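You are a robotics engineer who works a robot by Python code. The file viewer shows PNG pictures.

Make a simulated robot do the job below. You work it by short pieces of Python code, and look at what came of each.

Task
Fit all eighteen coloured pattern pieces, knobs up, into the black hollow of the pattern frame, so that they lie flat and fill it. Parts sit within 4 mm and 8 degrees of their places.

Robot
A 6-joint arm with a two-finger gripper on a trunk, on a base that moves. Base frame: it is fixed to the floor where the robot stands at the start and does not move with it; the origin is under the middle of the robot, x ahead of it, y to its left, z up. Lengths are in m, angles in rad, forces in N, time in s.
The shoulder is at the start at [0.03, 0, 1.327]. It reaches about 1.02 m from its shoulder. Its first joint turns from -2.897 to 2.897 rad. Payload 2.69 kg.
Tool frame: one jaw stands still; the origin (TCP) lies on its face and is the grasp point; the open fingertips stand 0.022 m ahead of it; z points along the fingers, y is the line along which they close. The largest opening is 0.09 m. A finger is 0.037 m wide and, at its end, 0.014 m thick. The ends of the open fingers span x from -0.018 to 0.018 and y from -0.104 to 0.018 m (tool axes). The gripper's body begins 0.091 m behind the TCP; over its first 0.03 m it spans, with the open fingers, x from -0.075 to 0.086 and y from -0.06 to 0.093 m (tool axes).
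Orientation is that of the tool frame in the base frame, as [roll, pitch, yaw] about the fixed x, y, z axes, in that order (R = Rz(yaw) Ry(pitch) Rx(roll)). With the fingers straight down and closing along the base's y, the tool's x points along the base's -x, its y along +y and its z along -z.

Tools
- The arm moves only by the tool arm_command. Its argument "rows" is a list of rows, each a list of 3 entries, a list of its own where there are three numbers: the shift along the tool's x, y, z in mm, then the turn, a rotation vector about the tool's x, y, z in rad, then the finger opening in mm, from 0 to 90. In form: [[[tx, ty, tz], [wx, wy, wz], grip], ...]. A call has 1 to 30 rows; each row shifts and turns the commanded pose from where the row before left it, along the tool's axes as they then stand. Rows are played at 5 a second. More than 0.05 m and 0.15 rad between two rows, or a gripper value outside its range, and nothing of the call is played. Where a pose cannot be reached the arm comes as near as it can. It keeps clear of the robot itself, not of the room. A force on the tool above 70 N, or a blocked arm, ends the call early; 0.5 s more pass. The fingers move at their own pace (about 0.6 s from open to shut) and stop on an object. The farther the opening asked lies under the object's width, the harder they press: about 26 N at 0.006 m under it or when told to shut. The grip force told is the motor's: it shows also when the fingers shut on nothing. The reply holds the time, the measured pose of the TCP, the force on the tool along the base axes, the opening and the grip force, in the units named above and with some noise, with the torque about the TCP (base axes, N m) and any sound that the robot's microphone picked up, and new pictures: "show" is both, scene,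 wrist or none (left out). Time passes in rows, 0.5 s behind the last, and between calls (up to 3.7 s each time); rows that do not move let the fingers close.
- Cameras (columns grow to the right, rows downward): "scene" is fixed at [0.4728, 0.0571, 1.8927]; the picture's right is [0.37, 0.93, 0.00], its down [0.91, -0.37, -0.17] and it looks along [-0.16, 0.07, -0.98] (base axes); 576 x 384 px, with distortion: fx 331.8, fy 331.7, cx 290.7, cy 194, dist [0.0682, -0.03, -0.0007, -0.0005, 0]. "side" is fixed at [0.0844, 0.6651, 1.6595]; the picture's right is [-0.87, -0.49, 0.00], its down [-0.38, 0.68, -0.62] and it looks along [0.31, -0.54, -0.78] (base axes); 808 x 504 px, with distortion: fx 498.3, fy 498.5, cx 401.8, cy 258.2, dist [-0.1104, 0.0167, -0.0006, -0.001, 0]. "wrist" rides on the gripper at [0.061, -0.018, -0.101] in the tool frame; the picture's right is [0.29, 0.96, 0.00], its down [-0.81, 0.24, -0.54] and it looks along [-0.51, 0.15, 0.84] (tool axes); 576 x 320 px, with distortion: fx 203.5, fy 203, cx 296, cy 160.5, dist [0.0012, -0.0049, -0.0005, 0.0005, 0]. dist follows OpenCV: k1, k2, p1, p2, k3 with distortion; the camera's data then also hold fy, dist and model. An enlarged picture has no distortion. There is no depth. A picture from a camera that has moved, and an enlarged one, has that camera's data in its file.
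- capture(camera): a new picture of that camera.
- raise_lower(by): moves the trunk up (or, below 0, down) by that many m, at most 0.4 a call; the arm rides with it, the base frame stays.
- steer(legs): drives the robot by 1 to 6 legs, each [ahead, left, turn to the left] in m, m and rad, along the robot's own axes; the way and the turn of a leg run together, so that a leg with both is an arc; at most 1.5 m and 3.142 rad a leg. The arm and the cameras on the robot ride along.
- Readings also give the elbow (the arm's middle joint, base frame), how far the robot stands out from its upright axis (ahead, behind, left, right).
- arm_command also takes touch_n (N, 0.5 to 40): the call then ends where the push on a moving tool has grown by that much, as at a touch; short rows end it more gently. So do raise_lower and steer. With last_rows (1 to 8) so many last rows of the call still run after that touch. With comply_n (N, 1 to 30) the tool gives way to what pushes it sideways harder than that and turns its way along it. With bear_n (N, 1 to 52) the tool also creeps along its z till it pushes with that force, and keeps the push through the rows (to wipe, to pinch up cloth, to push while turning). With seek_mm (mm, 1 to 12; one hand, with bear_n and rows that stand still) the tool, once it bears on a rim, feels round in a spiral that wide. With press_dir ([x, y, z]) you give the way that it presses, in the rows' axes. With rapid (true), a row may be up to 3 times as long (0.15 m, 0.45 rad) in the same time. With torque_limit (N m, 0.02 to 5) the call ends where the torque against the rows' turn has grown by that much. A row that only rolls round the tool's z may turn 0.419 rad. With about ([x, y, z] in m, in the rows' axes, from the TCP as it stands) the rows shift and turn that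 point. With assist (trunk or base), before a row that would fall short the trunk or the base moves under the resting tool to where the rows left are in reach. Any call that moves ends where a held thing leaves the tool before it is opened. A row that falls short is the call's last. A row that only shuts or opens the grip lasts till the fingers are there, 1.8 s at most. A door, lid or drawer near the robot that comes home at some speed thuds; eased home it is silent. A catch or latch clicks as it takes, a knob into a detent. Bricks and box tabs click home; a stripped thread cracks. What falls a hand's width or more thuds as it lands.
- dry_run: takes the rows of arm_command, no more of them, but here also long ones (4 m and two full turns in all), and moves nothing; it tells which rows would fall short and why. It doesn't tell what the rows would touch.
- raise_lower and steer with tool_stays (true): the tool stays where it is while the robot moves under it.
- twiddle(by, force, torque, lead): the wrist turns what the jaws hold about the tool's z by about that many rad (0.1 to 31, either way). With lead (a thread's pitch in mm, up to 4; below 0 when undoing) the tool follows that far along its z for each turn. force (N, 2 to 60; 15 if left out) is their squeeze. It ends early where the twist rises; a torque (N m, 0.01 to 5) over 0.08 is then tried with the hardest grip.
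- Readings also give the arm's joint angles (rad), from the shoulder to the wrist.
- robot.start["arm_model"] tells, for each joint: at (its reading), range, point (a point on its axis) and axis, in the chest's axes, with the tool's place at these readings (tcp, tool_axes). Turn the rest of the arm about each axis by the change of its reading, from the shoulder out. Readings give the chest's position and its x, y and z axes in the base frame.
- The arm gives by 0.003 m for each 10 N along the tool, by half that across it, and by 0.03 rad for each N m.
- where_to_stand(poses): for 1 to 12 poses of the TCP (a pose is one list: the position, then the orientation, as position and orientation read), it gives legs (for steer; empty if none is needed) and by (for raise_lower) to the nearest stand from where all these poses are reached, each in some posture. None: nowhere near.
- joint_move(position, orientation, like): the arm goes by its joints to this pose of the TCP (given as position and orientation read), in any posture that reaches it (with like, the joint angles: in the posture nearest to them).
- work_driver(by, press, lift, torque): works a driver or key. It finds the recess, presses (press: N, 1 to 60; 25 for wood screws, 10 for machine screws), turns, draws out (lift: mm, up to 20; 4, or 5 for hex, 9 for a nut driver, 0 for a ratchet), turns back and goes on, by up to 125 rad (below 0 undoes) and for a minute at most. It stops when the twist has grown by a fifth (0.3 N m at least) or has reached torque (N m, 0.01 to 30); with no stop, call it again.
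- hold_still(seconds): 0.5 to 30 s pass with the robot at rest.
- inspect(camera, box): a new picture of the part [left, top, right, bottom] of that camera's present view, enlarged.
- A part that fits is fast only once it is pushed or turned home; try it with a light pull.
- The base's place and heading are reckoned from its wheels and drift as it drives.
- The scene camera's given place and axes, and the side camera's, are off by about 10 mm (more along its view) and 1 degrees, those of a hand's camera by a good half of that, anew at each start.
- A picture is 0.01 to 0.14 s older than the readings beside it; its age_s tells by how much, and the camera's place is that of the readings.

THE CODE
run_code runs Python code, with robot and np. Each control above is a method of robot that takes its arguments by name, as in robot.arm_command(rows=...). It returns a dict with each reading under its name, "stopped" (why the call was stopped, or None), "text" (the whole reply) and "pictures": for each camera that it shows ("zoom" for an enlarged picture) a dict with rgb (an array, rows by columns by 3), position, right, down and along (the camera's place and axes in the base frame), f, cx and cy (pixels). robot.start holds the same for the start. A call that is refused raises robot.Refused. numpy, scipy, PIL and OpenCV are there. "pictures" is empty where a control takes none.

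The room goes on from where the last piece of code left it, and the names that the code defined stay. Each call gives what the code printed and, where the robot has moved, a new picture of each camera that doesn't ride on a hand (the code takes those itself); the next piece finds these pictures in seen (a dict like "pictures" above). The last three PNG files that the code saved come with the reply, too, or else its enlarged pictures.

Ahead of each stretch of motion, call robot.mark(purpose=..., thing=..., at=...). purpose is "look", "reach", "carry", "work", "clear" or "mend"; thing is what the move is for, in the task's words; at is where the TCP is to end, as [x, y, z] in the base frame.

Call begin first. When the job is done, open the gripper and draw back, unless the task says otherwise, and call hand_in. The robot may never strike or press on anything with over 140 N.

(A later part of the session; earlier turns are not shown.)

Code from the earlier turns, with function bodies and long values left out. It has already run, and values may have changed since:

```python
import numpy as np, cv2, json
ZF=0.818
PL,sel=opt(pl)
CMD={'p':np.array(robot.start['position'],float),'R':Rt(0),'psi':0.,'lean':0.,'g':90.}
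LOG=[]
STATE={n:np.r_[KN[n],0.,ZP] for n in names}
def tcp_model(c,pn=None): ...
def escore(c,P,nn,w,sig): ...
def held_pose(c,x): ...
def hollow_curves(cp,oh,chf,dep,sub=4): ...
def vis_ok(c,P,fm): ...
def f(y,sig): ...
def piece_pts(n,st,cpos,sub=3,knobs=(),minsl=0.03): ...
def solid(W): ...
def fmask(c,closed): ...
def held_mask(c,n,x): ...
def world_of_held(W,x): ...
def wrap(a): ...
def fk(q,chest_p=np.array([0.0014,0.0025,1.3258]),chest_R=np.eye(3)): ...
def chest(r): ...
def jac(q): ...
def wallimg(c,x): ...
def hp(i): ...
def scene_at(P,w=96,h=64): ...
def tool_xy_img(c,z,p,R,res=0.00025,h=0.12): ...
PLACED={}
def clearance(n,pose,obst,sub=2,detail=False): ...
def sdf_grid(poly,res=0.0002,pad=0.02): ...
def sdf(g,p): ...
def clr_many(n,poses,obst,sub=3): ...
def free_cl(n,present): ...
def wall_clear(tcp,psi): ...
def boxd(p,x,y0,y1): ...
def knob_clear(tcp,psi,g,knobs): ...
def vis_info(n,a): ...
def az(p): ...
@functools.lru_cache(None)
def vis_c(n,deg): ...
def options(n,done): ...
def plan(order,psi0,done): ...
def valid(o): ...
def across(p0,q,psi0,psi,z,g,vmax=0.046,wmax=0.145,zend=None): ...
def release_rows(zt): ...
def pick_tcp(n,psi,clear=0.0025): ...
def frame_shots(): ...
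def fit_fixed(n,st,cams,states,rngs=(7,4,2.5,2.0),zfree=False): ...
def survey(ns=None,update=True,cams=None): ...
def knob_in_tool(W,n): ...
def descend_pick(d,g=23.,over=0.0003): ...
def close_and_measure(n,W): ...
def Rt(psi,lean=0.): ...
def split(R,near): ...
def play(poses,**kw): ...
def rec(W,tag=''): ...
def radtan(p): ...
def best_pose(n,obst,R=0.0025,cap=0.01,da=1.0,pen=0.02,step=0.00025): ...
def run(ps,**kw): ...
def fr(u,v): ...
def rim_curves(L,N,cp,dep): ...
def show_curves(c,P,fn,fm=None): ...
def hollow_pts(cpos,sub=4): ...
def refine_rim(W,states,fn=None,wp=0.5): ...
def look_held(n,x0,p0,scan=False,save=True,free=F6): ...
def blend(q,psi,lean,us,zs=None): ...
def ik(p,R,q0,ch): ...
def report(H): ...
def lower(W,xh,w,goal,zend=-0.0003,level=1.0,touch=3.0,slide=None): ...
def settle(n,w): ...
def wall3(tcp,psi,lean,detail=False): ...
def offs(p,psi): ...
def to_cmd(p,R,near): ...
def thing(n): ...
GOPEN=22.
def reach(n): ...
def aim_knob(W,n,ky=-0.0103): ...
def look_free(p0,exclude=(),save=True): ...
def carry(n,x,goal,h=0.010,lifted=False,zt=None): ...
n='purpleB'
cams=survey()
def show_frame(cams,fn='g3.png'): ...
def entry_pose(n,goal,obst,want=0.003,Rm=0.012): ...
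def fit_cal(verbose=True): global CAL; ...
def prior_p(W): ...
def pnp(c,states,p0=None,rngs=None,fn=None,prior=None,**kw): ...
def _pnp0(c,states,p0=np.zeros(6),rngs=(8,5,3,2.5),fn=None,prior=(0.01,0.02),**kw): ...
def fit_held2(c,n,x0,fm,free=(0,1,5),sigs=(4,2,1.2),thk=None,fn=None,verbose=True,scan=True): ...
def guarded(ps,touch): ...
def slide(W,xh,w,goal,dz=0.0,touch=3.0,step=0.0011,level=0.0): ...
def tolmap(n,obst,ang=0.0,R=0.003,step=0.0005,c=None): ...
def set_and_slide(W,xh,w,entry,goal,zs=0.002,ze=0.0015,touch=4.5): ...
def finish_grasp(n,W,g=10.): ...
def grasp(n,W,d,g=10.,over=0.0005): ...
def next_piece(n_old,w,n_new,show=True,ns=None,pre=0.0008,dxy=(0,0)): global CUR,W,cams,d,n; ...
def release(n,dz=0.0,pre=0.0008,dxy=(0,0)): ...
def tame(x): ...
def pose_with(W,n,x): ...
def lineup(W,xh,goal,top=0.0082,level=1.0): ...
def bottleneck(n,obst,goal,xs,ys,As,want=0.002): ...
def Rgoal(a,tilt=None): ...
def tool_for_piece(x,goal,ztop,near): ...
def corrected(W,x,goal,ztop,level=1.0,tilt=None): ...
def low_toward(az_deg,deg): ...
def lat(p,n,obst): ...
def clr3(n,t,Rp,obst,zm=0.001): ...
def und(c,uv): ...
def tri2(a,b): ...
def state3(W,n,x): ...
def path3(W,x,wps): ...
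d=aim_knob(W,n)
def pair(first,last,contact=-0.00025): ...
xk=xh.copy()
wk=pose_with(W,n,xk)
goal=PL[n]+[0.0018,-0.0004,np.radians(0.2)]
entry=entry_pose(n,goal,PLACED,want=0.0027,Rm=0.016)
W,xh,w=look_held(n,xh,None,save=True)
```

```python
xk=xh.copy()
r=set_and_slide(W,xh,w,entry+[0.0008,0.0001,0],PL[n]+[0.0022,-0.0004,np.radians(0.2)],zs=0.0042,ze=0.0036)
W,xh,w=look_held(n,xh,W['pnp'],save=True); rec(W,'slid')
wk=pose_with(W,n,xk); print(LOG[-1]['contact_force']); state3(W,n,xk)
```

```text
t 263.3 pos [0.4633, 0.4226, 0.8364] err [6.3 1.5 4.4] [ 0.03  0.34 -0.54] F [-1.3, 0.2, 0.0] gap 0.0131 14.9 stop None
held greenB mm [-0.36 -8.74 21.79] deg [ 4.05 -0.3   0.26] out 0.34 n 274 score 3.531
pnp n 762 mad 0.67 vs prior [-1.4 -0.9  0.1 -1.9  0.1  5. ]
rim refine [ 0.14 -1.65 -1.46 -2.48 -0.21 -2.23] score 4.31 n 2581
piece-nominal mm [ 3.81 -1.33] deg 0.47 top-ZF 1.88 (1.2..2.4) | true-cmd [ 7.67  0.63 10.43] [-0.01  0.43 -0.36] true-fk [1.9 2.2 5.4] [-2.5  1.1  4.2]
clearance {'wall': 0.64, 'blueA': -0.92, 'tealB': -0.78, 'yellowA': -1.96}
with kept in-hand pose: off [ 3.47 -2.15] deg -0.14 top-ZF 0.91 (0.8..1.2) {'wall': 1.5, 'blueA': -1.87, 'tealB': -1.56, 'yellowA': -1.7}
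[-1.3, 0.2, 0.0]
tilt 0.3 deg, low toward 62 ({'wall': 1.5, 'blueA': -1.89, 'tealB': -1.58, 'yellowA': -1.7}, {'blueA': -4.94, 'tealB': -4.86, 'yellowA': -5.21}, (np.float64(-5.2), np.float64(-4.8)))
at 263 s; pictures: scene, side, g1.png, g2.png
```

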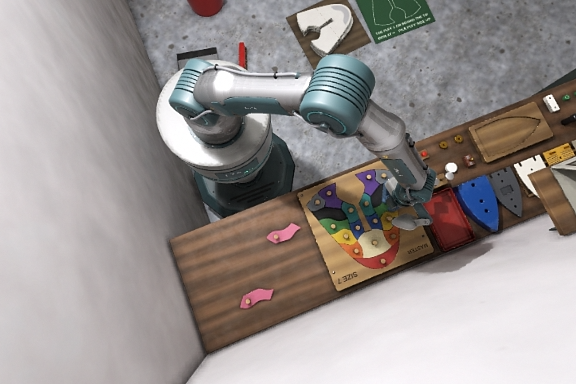

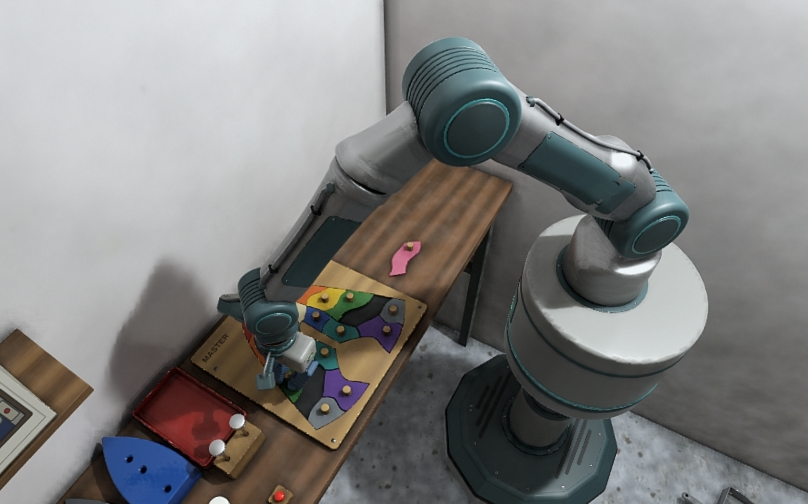

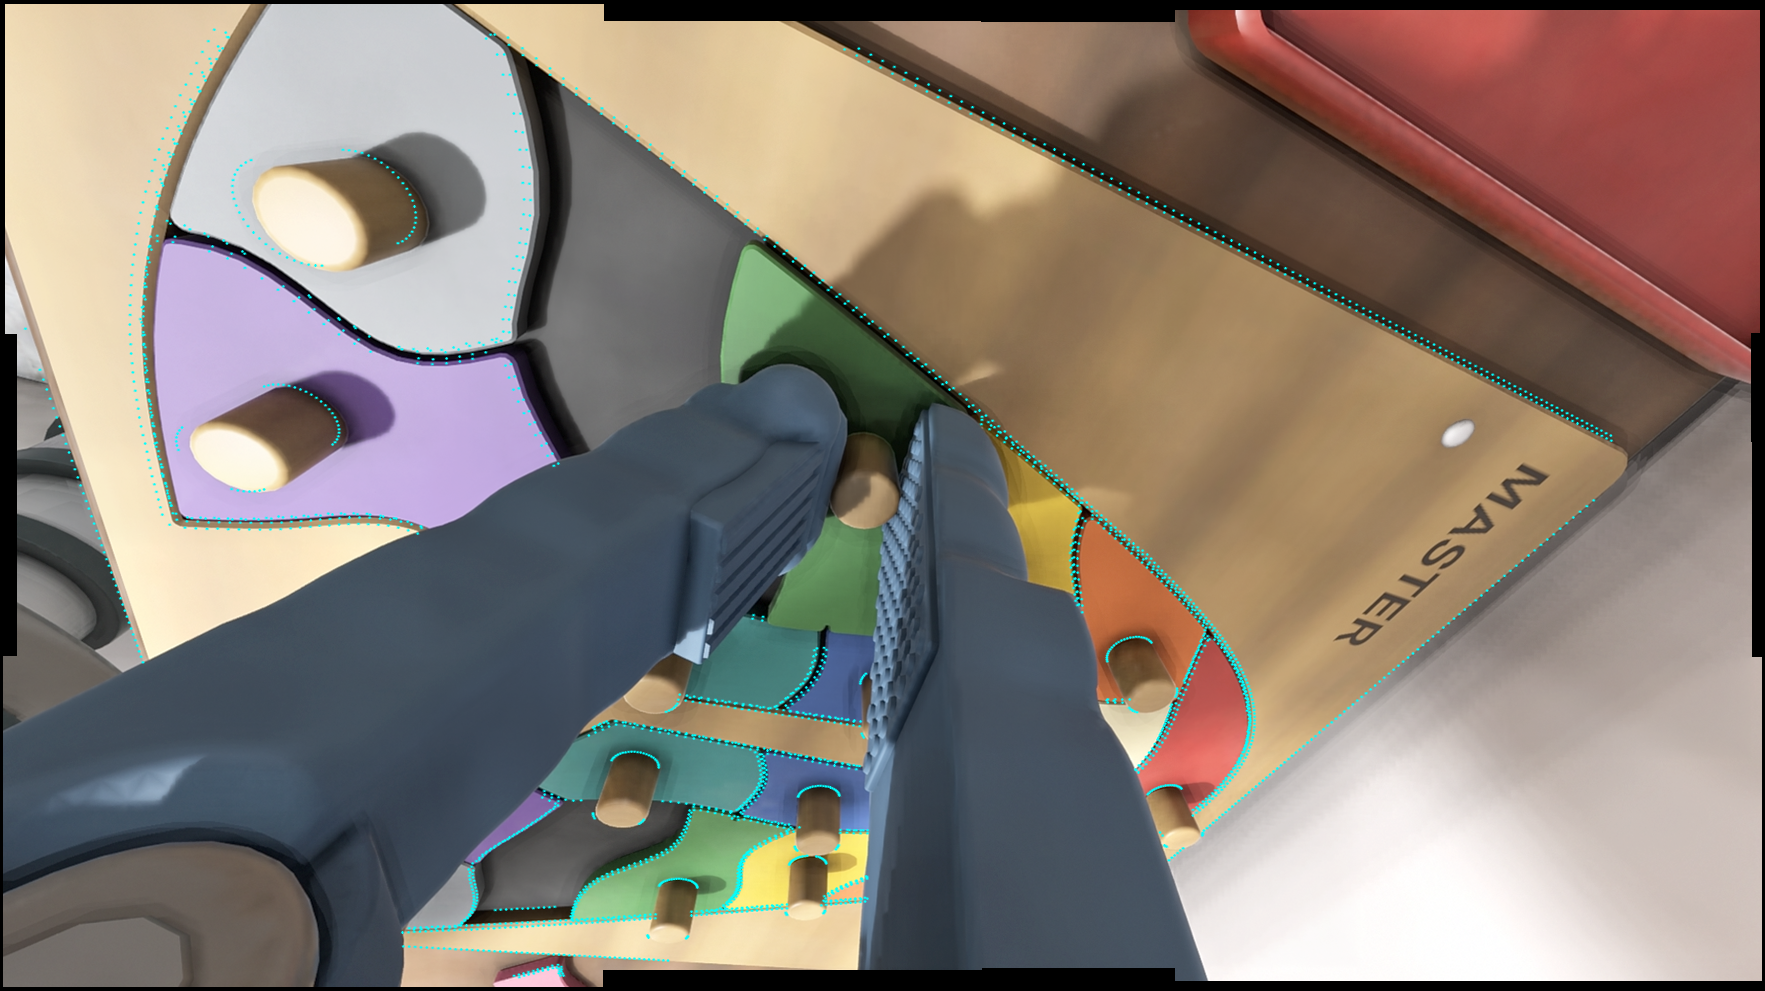

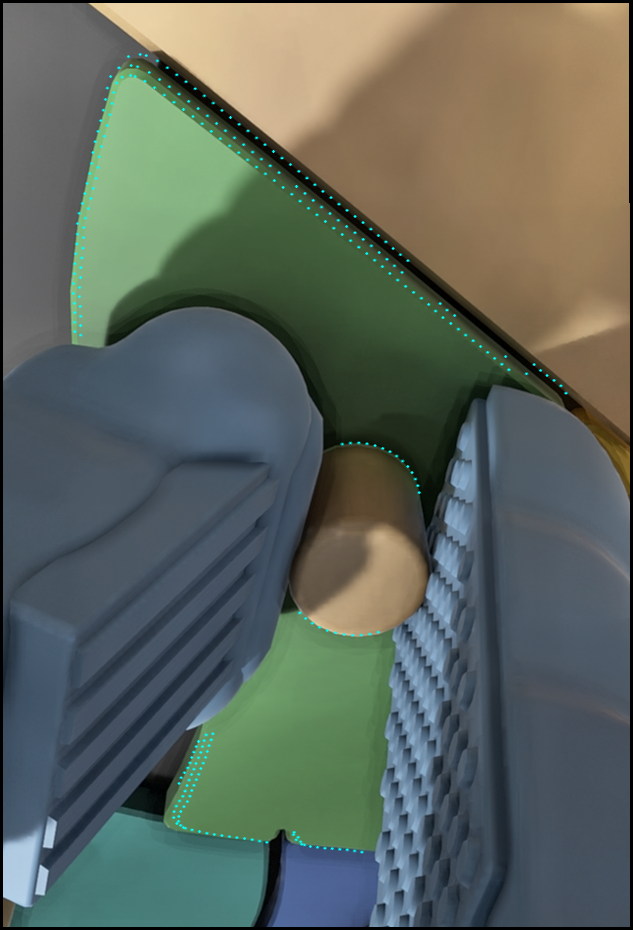

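```python
def repnp(W,n,x,save=True):
    W['_fm']=fmask(W,True)|held_mask(W,n,x); oth={m:s_ for m,s_ in STATE.items() if m!=n}
    _pnp0(W,oth,p0=prior_p(W),rngs=(30,22,16,11,7,4.5,3,2.5),prior=(0.0015,0.0015)); refine_rim(W,oth,'g1.png' if save else None)
    pT,RT=tcp_model(W); pf,Rf=fk(LOG[-1]['joint angles'],*chest(LOG[-1]))
    print('true-cmd',((pT-CMD['p'])*1000).round(2),'true-fk',((pT-pf)*1000).round(1))
    return pose_with(W,n,x)
wk=repnp(W,n,xk); state3(W,n,xk)
```

```text
pnp n 1029 mad 0.32 vs prior [-1.9 -2.6 -2.7 -1.3  1.1  0.7]
rim refine [ 0.05  0.03  0.05 -0.01  0.02 -0.24] score 5.11 n 2577
true-cmd [ 6.76  1.25 11.22] true-fk [1.  2.8 6.1]
with kept in-hand pose: off [ 2.53 -1.49] deg 0.02 top-ZF 1.70 (1.6..1.8) {'wall': 1.24, 'blueA': -1.01, 'tealB': -0.79, 'yellowA': -0.64}
tilt 0.2 deg, low toward 30 ({'wall': 1.25, 'blueA': -1.02, 'tealB': -0.8, 'yellowA': -0.64}, {'blueA': -4.3, 'tealB': -4.21, 'yellowA': -4.4}, (np.float64(-4.4), np.float64(-4.2)))
at 263 s; pictures: g1.png
```

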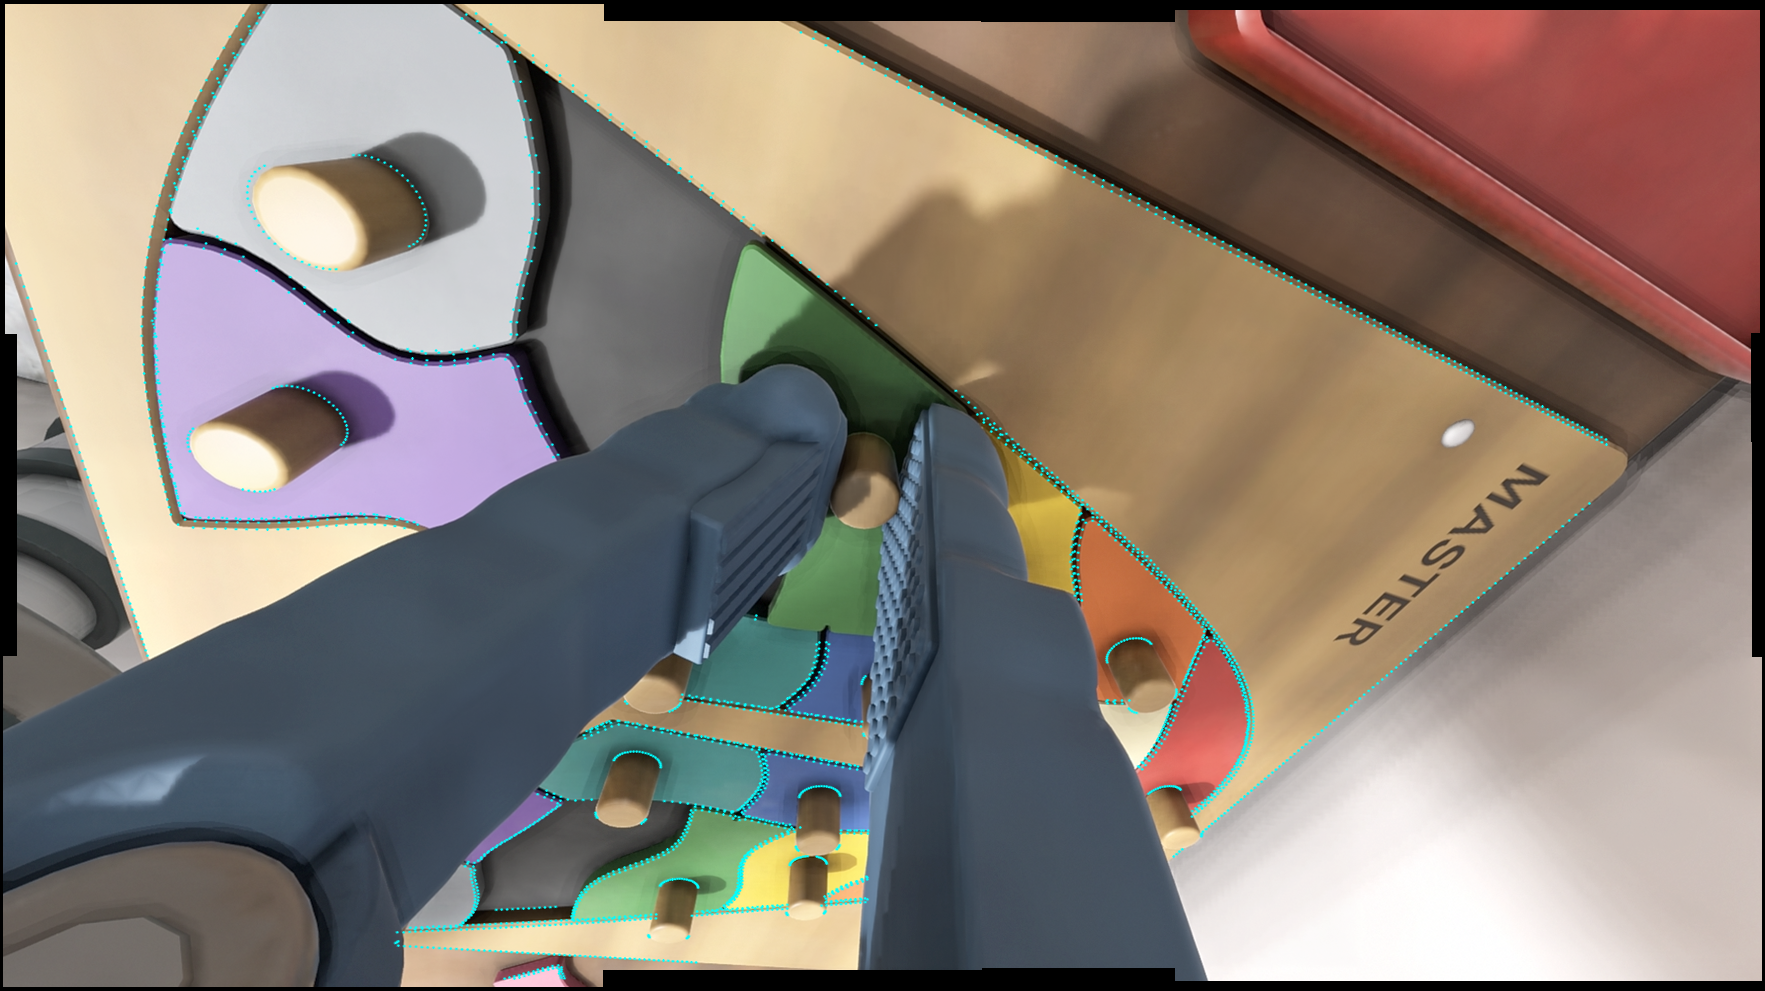

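```python
def pnp(c,states,p0=None,rngs=None,fn=None,prior=None,**kw):
    return _pnp0(c,states,p0=prior_p(c),rngs=(24,17,12,8,4.5,3,2.5),fn=fn,prior=(0.001,0.001),**kw)
next_piece('greenB',wk,'pinkB',pre=0.0002,dxy=(0.0,0.0007),show=False)
W=look_free(None,save=True); d=aim_knob(W,n); show_frame(cams)
tolmap('pinkB',PLACED); bp,c=best_pose('pinkB',PLACED); print((bp-PL['pinkB'])*[1000,1000,57.3],c,clearance('pinkB',bp,PLACED,detail=True))
```

```text
t 265.0 pos [0.4624, 0.4243, 0.8618] err [3.9 3.3 5.2] [ 0.03  0.34 -0.54] F [0.3, -0.2, 0.1] gap 0.0203 0.2 stop None
rows 18 wall 23.5 every row is in reach
t 269.6 pos [0.5792, -0.1173, 0.8494] err [3.5 2.5 4.1] [ 0.1   0.01 -0.44] F [0.2, -1.0, -0.3] gap 0.022 0.1 stop None
greyA    off [-0.64 -1.06] -0.2 moved [0. 0.] -0.02 z -0.23 [0.7, 0.93]
purpleA  off [-0.12 -0.16] -0.19 moved [ 0. -0.] 0.0 z -0.14 [0.93, 0.77]
red      off [ 0.82 -0.3 ] -0.41 moved [-0.03  0.  ] 0.04 z 0.12 [0.29, 0.61]
purpleB  off [-0.68  0.12] 0.07 moved [-0.   -0.01] -0.0 z -0.34 [0.93, 0.92]
cream    off [ 0.61 -0.17] 0.31 moved [0. 0.] 0.01 z -0.49 [0.77, 0.99]
orangeA  off [ 0.8  -0.01] -0.3 moved [-0.02 -0.01] 0.02 z -0.14 [0.38, 0.9]
orangeB  off [ 1.89 -0.73] -0.48 moved [-0.   -0.01] 0.01 z -0.69 [0.54, 0.59]
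blueB    off [1.06 0.44] 0.07 moved [0.01 0.  ] -0.0 z -0.47 [0.72, 0.75]
blueA    off [ 1.15 -0.37] 0.48 moved [0.01 0.01] 0.02 z -0.27 [0.56, 0.68]
tealB    off [-0.1  -0.83] 0.39 moved [ 0.   -0.01] 0.0 z -0.35 [0.67, 0.7]
yellowB  off [1.47 0.33] 0.06 moved [0.02 0.  ] 0.04 z -0.57 [0.62, 1.0]
greyB    off [-0.56  1.11] -0.05 moved [-0.   -0.01] -0.02 z -0.67 [0.63, 0.82]
yellowA  off [1.85 0.03] 0.05 moved [0.02 0.  ] -0.04 z -0.77 [0.73, 0.9]
tealA    off [0.69 1.05] -0.01 moved [ 0. -0.] -0.01 z -0.45 [0.81, 0.91]
greenA   off [2.1  0.19] -0.18 moved [0.01 0.01] -0.02 z -0.13 [0.63, 0.5]
greenB   off [2.06 0.14] 0.1 moved [-0.47  0.93] 0.08 z -0.38 [0.59, 0.5]
pnp n 58 mad 0.15 vs prior [ 0.5 -1.7 -1.3  0.4 -0.   0.1]
true-cmd [ 6.3   0.98 10.72] [ 0.42  0.07 -0.02] true-fk [2.71 0.13 5.72] [2.6 1.2 6.7]
to go [ -3.65  -0.76 -21.56] tilt [-2.99  0.1 ]
pnp n 58 mad 0.14 vs prior [ 0.5 -1.7 -1.3  0.4 -0.   0.1]
true-cmd [ 6.3   0.98 10.71] [ 0.42  0.07 -0.02] true-fk [2.71 0.13 5.71] [2.6 1.2 6.7]
to go [ -3.65  -0.76 -21.56] tilt [-2.99  0.1 ]
   y: -3.0 -2.5 -2.0 -1.5 -1.0 -0.5  0.0  0.5  1.0  1.5  2.0  2.5  3.0
-3.0     .    .    .    .    .    .    .    .    .    .    .    .    .
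-2.5     .    .    .    .    .    .    .    .    .    .    .    .    .
-2.0     .    .    .    .    .    .    .    .    .    .    .    .    .
-1.5     .    .    .    .    .    .    .    .    .    .    .    .    .
-1.0     .    .    .    .    .    . -0.4 -0.3 -0.3    .    .    .    .
-0.5     .    .    .    . -0.3 -0.1  0.0  0.2 -0.3    .    .    .    .
 0.0     .    .    .    . -0.0  0.3  0.5  0.1 -0.4    .    .    .    .
 0.5     .    .    . -0.4  0.1  0.6  0.4 -0.1    .    .    .    .    .
 1.0     .    .    . -0.4  0.1  0.6  0.3 -0.2    .    .    .    .    .
 1.5     .    .    . -0.4  0.1  0.6  0.1 -0.4    .    .    .    .    .
 2.0     .    .    . -0.4  0.1  0.4 -0.0    .    .    .    .    .    .
 2.5     .    .    . -0.4 -0.1 -0.1 -0.1    .    .    .    .    .    .
 3.0     .    .    .    .    .    .    .    .    .    .    .    .    .
[ 1.25 -0.5   0.5 ] 0.0007626991 {'wall': 1.0, 'purpleB': 1.64, 'tealB': 0.72, 'greyB': 0.82, 'greenB': 1.1}
at 270 s; pictures: scene, side, g1.png, g3.png
```

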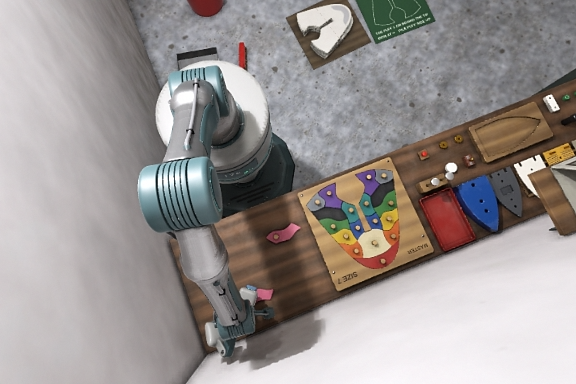

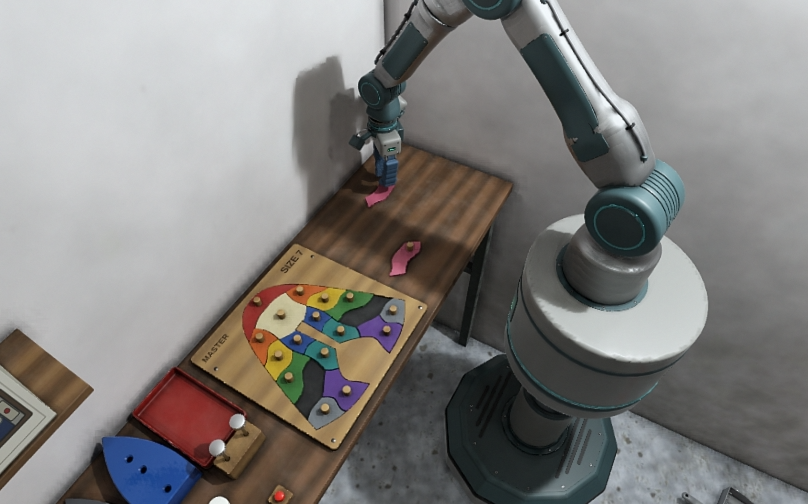

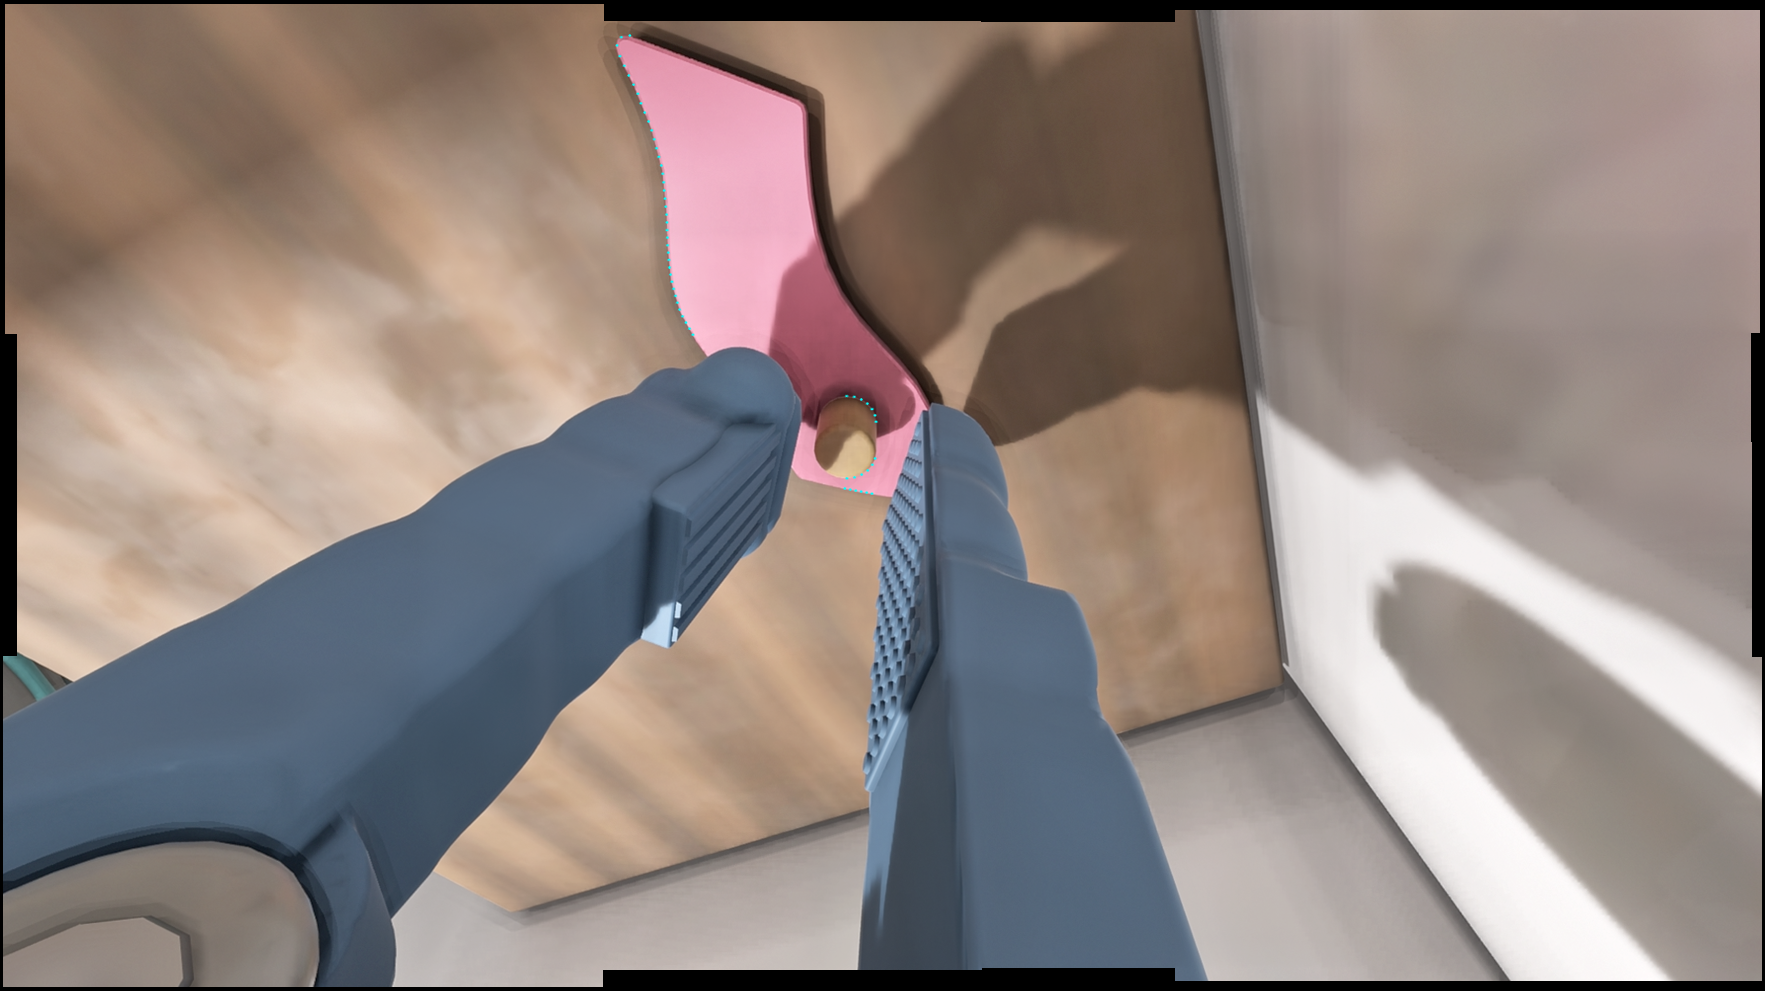

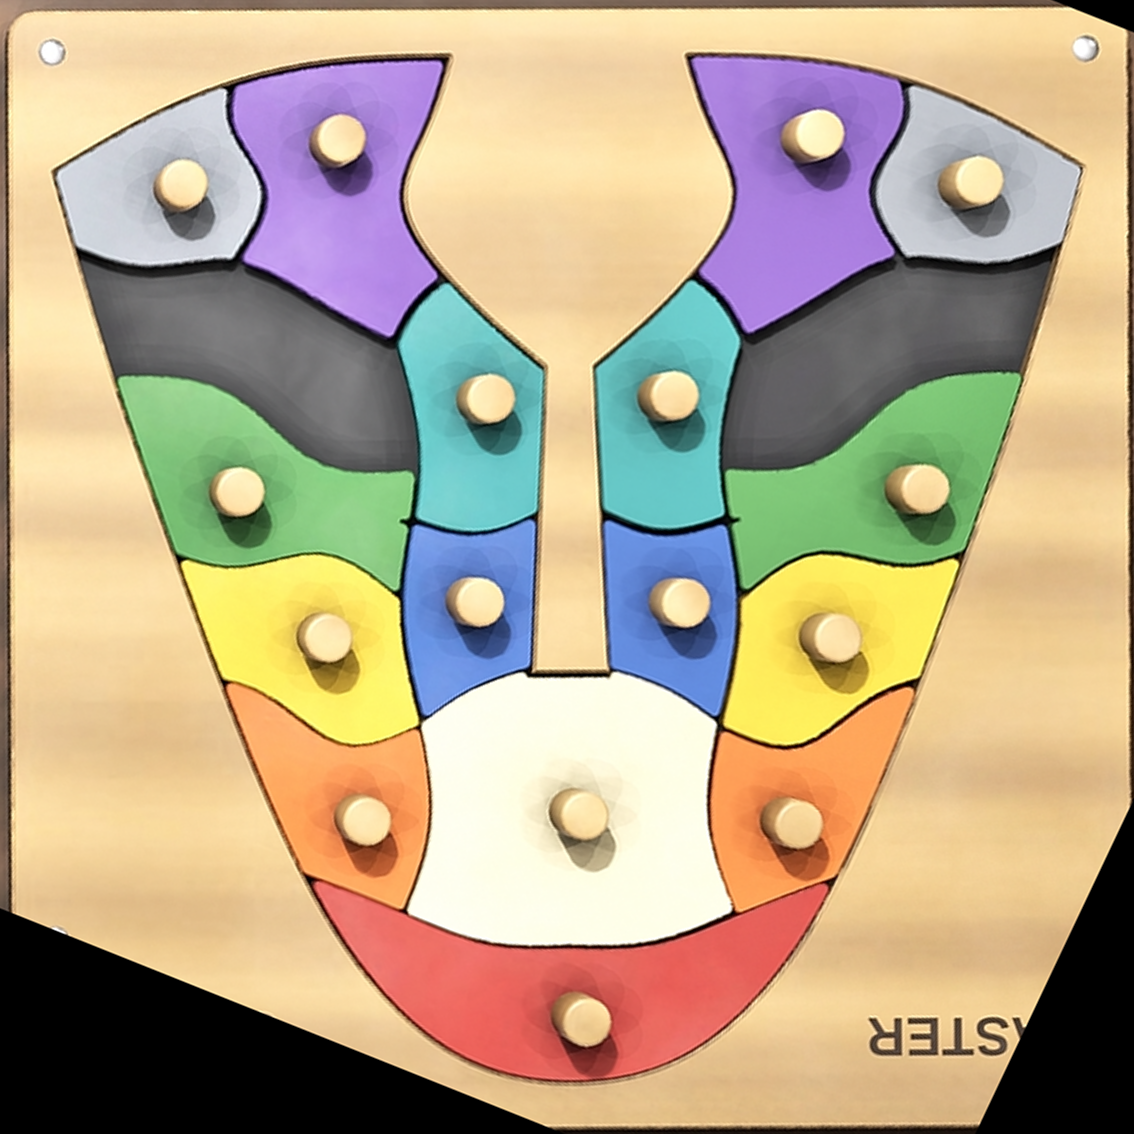

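```python
def descend(n,W,d,over=0.0005):
    p0=CMD['p'].copy(); psi=CMD['psi']; ln=CMD['lean']
    zc=(tcp_model(W)[0]-p0)[2]; over+=np.clip(0.0086-zc,0,0.002)*0.8
    dz=d[2]-over
    ps=[(p0+np.r_[d[:2],-0.003],psi,ln,GOPEN)]+[(p0+np.r_[d[:2],dz+h],psi,ln,GOPEN) for h in (0.012,0.007,0.003,0.0009,0)]
    zs=LOG[-1]['position'][2]-p0[2]
    r=play(ps,touch_n=4.0)
    if r['stopped']: CMD['p'][2]=r['position'][2]-max(zs,0.0015)
    W=look_free(W['pnp'],save=True); rec(W,'down'); aim_knob(W,n); return W
d[:2]*=0.8
W=descend(n,W,d)
```

```text
t 271.5 pos [0.575, -0.1201, 0.8286] err [2.2 0.3 5.4] [ 0.1   0.01 -0.44] F [0.1, -0.6, 1.7] gap 0.022 0.2 stop stopped in row 6: the force on the tool changed by as much as was asked; the commanded pose now lies on the row's line, as far along as the tool got
pnp n 43 mad 0.15 vs prior [ 0.9 -2.  -1.7  0.1 -0.2  0.5]
true-cmd [4.69 0.01 9.91] [0.42 0.12 0.05] true-fk [3.24 0.36 6.01] [2.4 1.1 6.2]
to go [0.91 0.83 0.05] tilt [-2.95  0.06]
at 272 s; pictures: scene, side, g1.png
```

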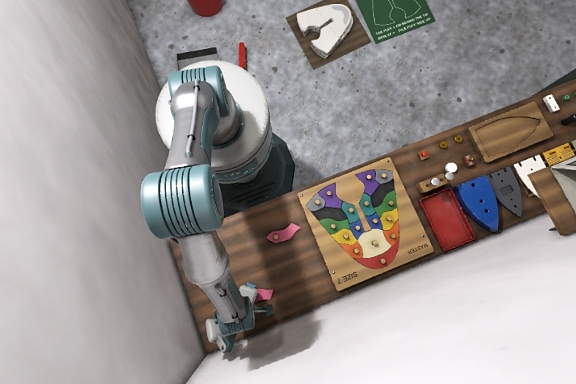

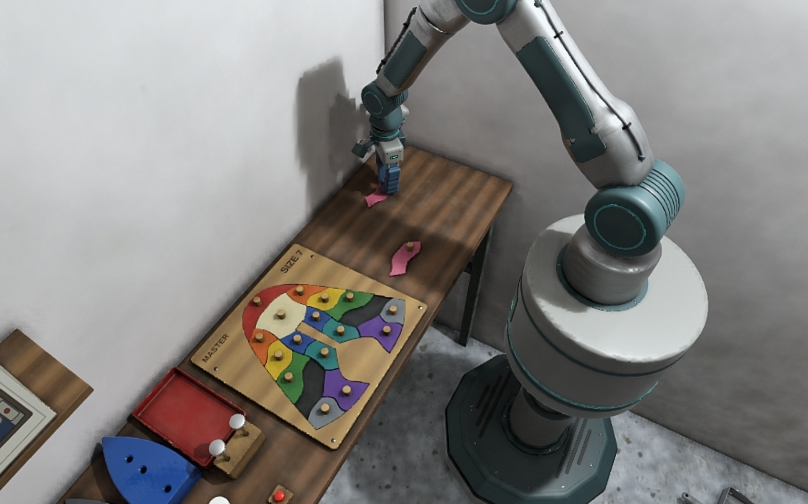

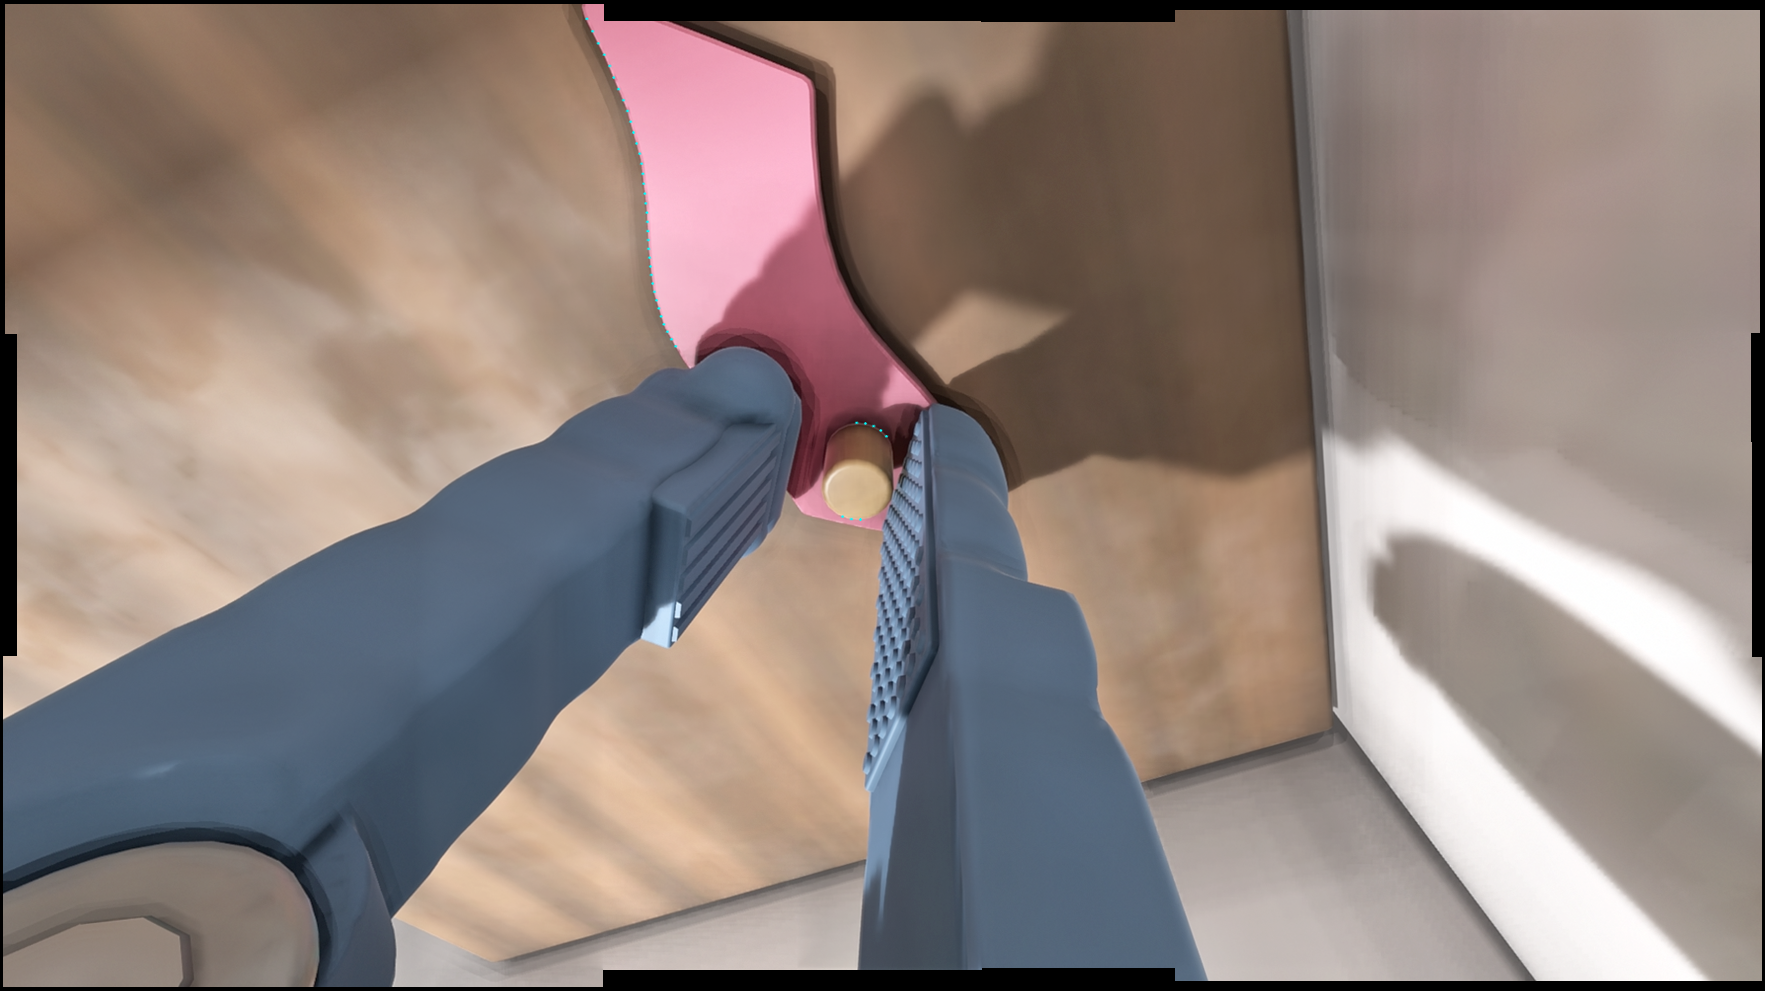

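```python
W,xh,w=finish_grasp(n,W)
assert 0.012<LOG[-1]['finger_gap']<0.0145
def tip_search(n,azd,deg,zt,sy):
    res=[]
    for dx in np.arange(-2,2.6,0.5):
        for dy in np.arange(-0.5,4.1,0.5):
            for da in (0,0.5*sy,1.0*sy):
                o,hv,zr=clr3(n,np.r_[PL[n][:2]+np.array([dx,dy*sy])/1000,ZF+zt],Rgoal(PL[n][2]+np.radians(da),low_toward(azd,deg)),PLACED)
                res.append((min(o.values())-0.02*abs(dy),dx,dy*sy,da,o,hv,zr))
    res.sort(key=lambda t:-t[0])
    for r_ in res[:4]: print(azd,deg,zt,r_[1:])
tip_search(n,-75,3.5,0.0045,1); tip_search(n,-75,4.5,0.0050,1)
```

```text
to go [0.91 0.83 0.05] tilt [-2.95  0.06]
t 272.4 pos [0.5748, -0.12, 0.8289] err [2.  0.4 4.4] [ 0.04  0.21 -0.38] F [0.3, 0.5, 1.3] gap 0.0128 12.8 stop None
held pinkB mm [ 1.23 -8.27 22.43] deg [  4.91  -0.39 128.02] out 0.1 n 371 score 5.178
Traceback (most recent call last):
  File "code135", line 2, in pnp
    return _pnp0(c,states,p0=prior_p(c),rngs=(24,17,12,8,4.5,3,2.5),fn=fn,prior=(0.001,0.001),**kw)
  File "code73", line 26, in _pnp0
    P,q,nn=collect(adjc(c,p),states,rng,fm=fm,**kw); fs=rng/5
           ~~~~~~~^^^^^^^^^^^^^^^^^^^^^^^^^^^^^^^^^
  File "code26", line 41, in collect
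    q,nn,st,ok,_,_=edge_meas(c,P,N,rng,0.8)
                   ~~~~~~~~~^^^^^^^^^^^^^^^
  File "code16", line 17, in edge_meas
    pr=pr+cv2.remap(f,Q[...,0].astype(np.float32),Q[...,1].astype(np.float32),cv2.INTER_LINEAR,borderMode=cv2.BORDER_REPLICATE)/5
          ~~~~~~~~~^^^^^^^^^^^^^^^^^^^^^^^^^^^^^^^^^^^^^^^^^^^^^^^^^^^^^^^^^^^^^^^^^^^^^^^^^^^^^^^^^^^^^^^^^^^^^^^^^^^^^^^^^^^^
cv2.error: OpenCV(4.12.0) /io/opencv/modules/imgproc/src/imgwarp.cpp:1703: error: (-215:Assertion failed) !_map1.empty() in function 'remap'
at 272 s; pictures: scene, side, 2673_zoom.png, 2674_zoom.png, 2675_zoom.png
```

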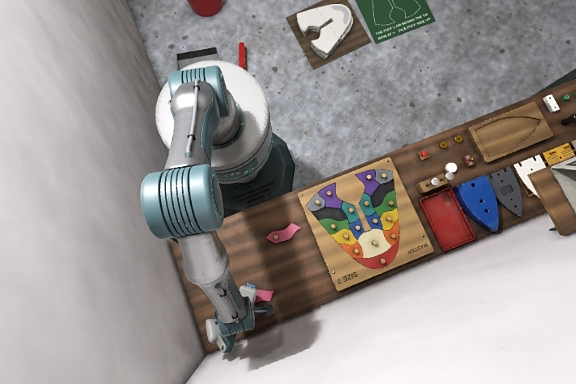

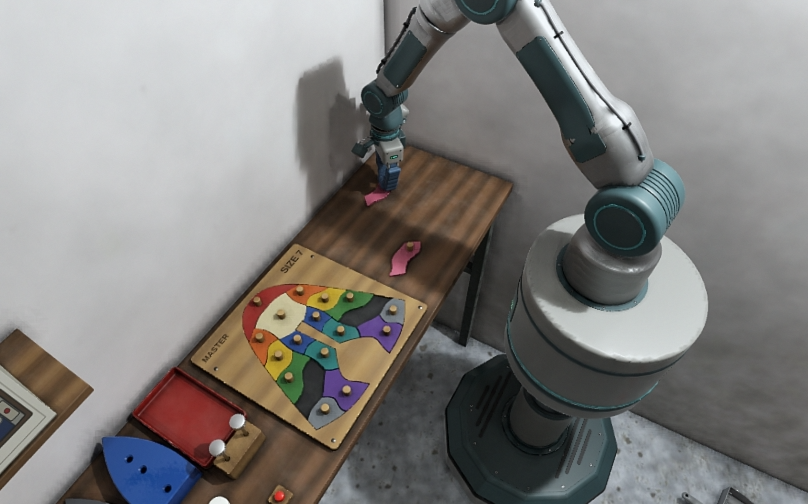

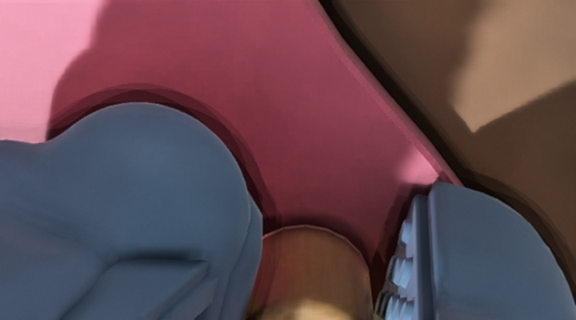

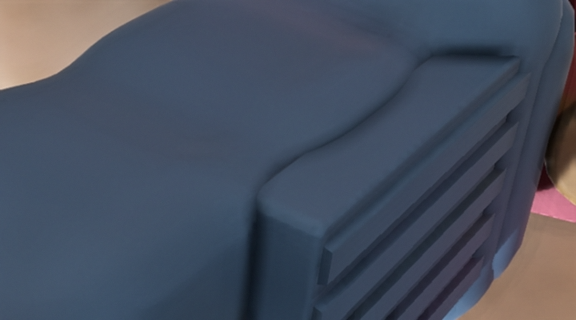

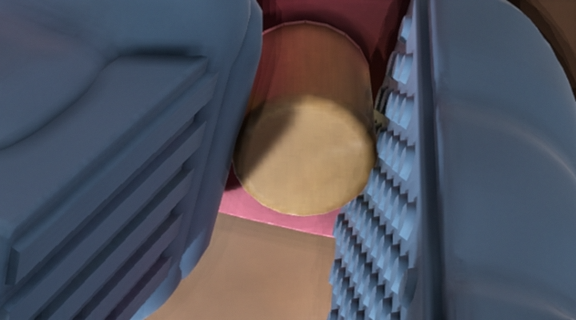

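```python
xh=np.r_[0.00123,-0.00827,0.02243,np.radians([4.91,-0.39,128.02])]
def tip_search(n,azd,deg,zt,sy):
    res=[]
    for dx in np.arange(-2,2.6,0.5):
        for dy in np.arange(-0.5,4.1,0.5):
            for da in (0,0.5*sy,1.0*sy):
                o,hv,zr=clr3(n,np.r_[PL[n][:2]+np.array([dx,dy*sy])/1000,ZF+zt],Rgoal(PL[n][2]+np.radians(da),low_toward(azd,deg)),PLACED)
                res.append((min(o.values())-0.02*abs(dy),float(dx),float(dy*sy),da,o,hv,zr))
    res.sort(key=lambda t:-t[0])
    for r_ in res[:4]: print(azd,deg,zt,r_[1:])
tip_search(n,-75,3.5,0.0045,1); tip_search(n,-75,4.5,0.0050,1)
```

```text
-75 3.5 0.0045 (0.5, 0.0, 0, {'purpleB': 1.4, 'tealB': 1.27, 'greyB': 1.31, 'greenB': 1.44}, {}, (np.float64(-3.2), np.float64(3.6)))
-75 3.5 0.0045 (1.0, 0.0, 1.0, {'purpleB': 1.34, 'tealB': 1.47, 'greyB': 1.16, 'greenB': 1.13}, {'greyB': 3.17}, (np.float64(-3.2), np.float64(3.5)))
-75 3.5 0.0045 (1.0, 0.0, 0.5, {'purpleB': 1.66, 'tealB': 1.44, 'greyB': 1.59, 'greenB': 1.12}, {}, (np.float64(-3.2), np.float64(3.6)))
-75 3.5 0.0045 (0.5, 0.5, 0, {'purpleB': 1.63, 'tealB': 1.76, 'greyB': 1.3, 'greenB': 1.11}, {'wall': 2.59}, (np.float64(-3.2), np.float64(3.6)))
-75 4.5 0.005 (0.5, 0.0, 0, {'purpleB': 1.42, 'tealB': 1.36, 'greenB': 1.39}, {}, (np.float64(-3.2), np.float64(5.5)))
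-75 4.5 0.005 (0.5, 0.0, 0.5, {'purpleB': 1.36, 'tealB': 1.45, 'greenB': 1.42}, {}, (np.float64(-3.1), np.float64(5.5)))
-75 4.5 0.005 (0.0, 0.5, 0, {'purpleB': 1.2, 'tealB': 1.73, 'greenB': 1.42}, {'wall': 4.26}, (np.float64(-3.2), np.float64(5.5)))
-75 4.5 0.005 (0.0, 0.5, 0.5, {'purpleB': 1.14, 'tealB': 1.79, 'greenB': 1.45}, {'greyB': 4.94}, (np.float64(-3.1), np.float64(5.5)))
at 272 s; pictures: none, as the robot has not moved
```

```python
xh[2]=0.0226; xh[3]=np.radians(4.9)
TILT=low_toward(-75,3.5); entry=PL[n]+[0.0006,0.0001,np.radians(0.3)]
carry(n,xh,entry-[0.0015,0.0012,0],h=0.0125)
W,xh,w=look_held(n,xh,None,save=True); rec(W,'hover'); state3(W,n,xh)
print('to entry',((entry-w[:3])[:2]*1000).round(2))
```

```text
rows 20 wall 30.2 every row is in reach
t 277.4 pos [0.4326, 0.3887, 0.8476] err [4.8 3.1 4.9] [-0.06  0.19 -0.24] F [0.3, -0.4, -0.2] gap 0.0128 12.1 stop None
held pinkB mm [ 1.19 -8.29 22.54] deg [  4.63  -0.44 128.01] out 0.16 n 353 score 4.976
pnp n 1298 mad 0.34 vs prior [-2.3 -1.5 -0.1 -1.2 -0.1  0.3]
rim refine [-0.1   0.02  0.11 -0.18  0.44  0.03] score 5.08 n 3221
piece-nominal mm [1.85 0.47] deg 0.27 top-ZF 12.95 (11.7..16.8) | true-cmd [ 5.42  1.95 11.15] [0.07 0.22 0.12] true-fk [1.4 0.3 4.5] [0.3 2.5 6.7]
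clearance {'wall': -0.25, 'purpleB': 2.73, 'tealB': 1.62, 'greyB': 2.01, 'greenB': 0.32}
tilt 2.7 deg, low toward -79 ({}, {'wall': 10.14, 'greenB': 7.49}, (np.float64(5.7), np.float64(10.8)))
to entry [-1.25 -0.37]
at 277 s; pictures: scene, side, g1.png, g2.png
```

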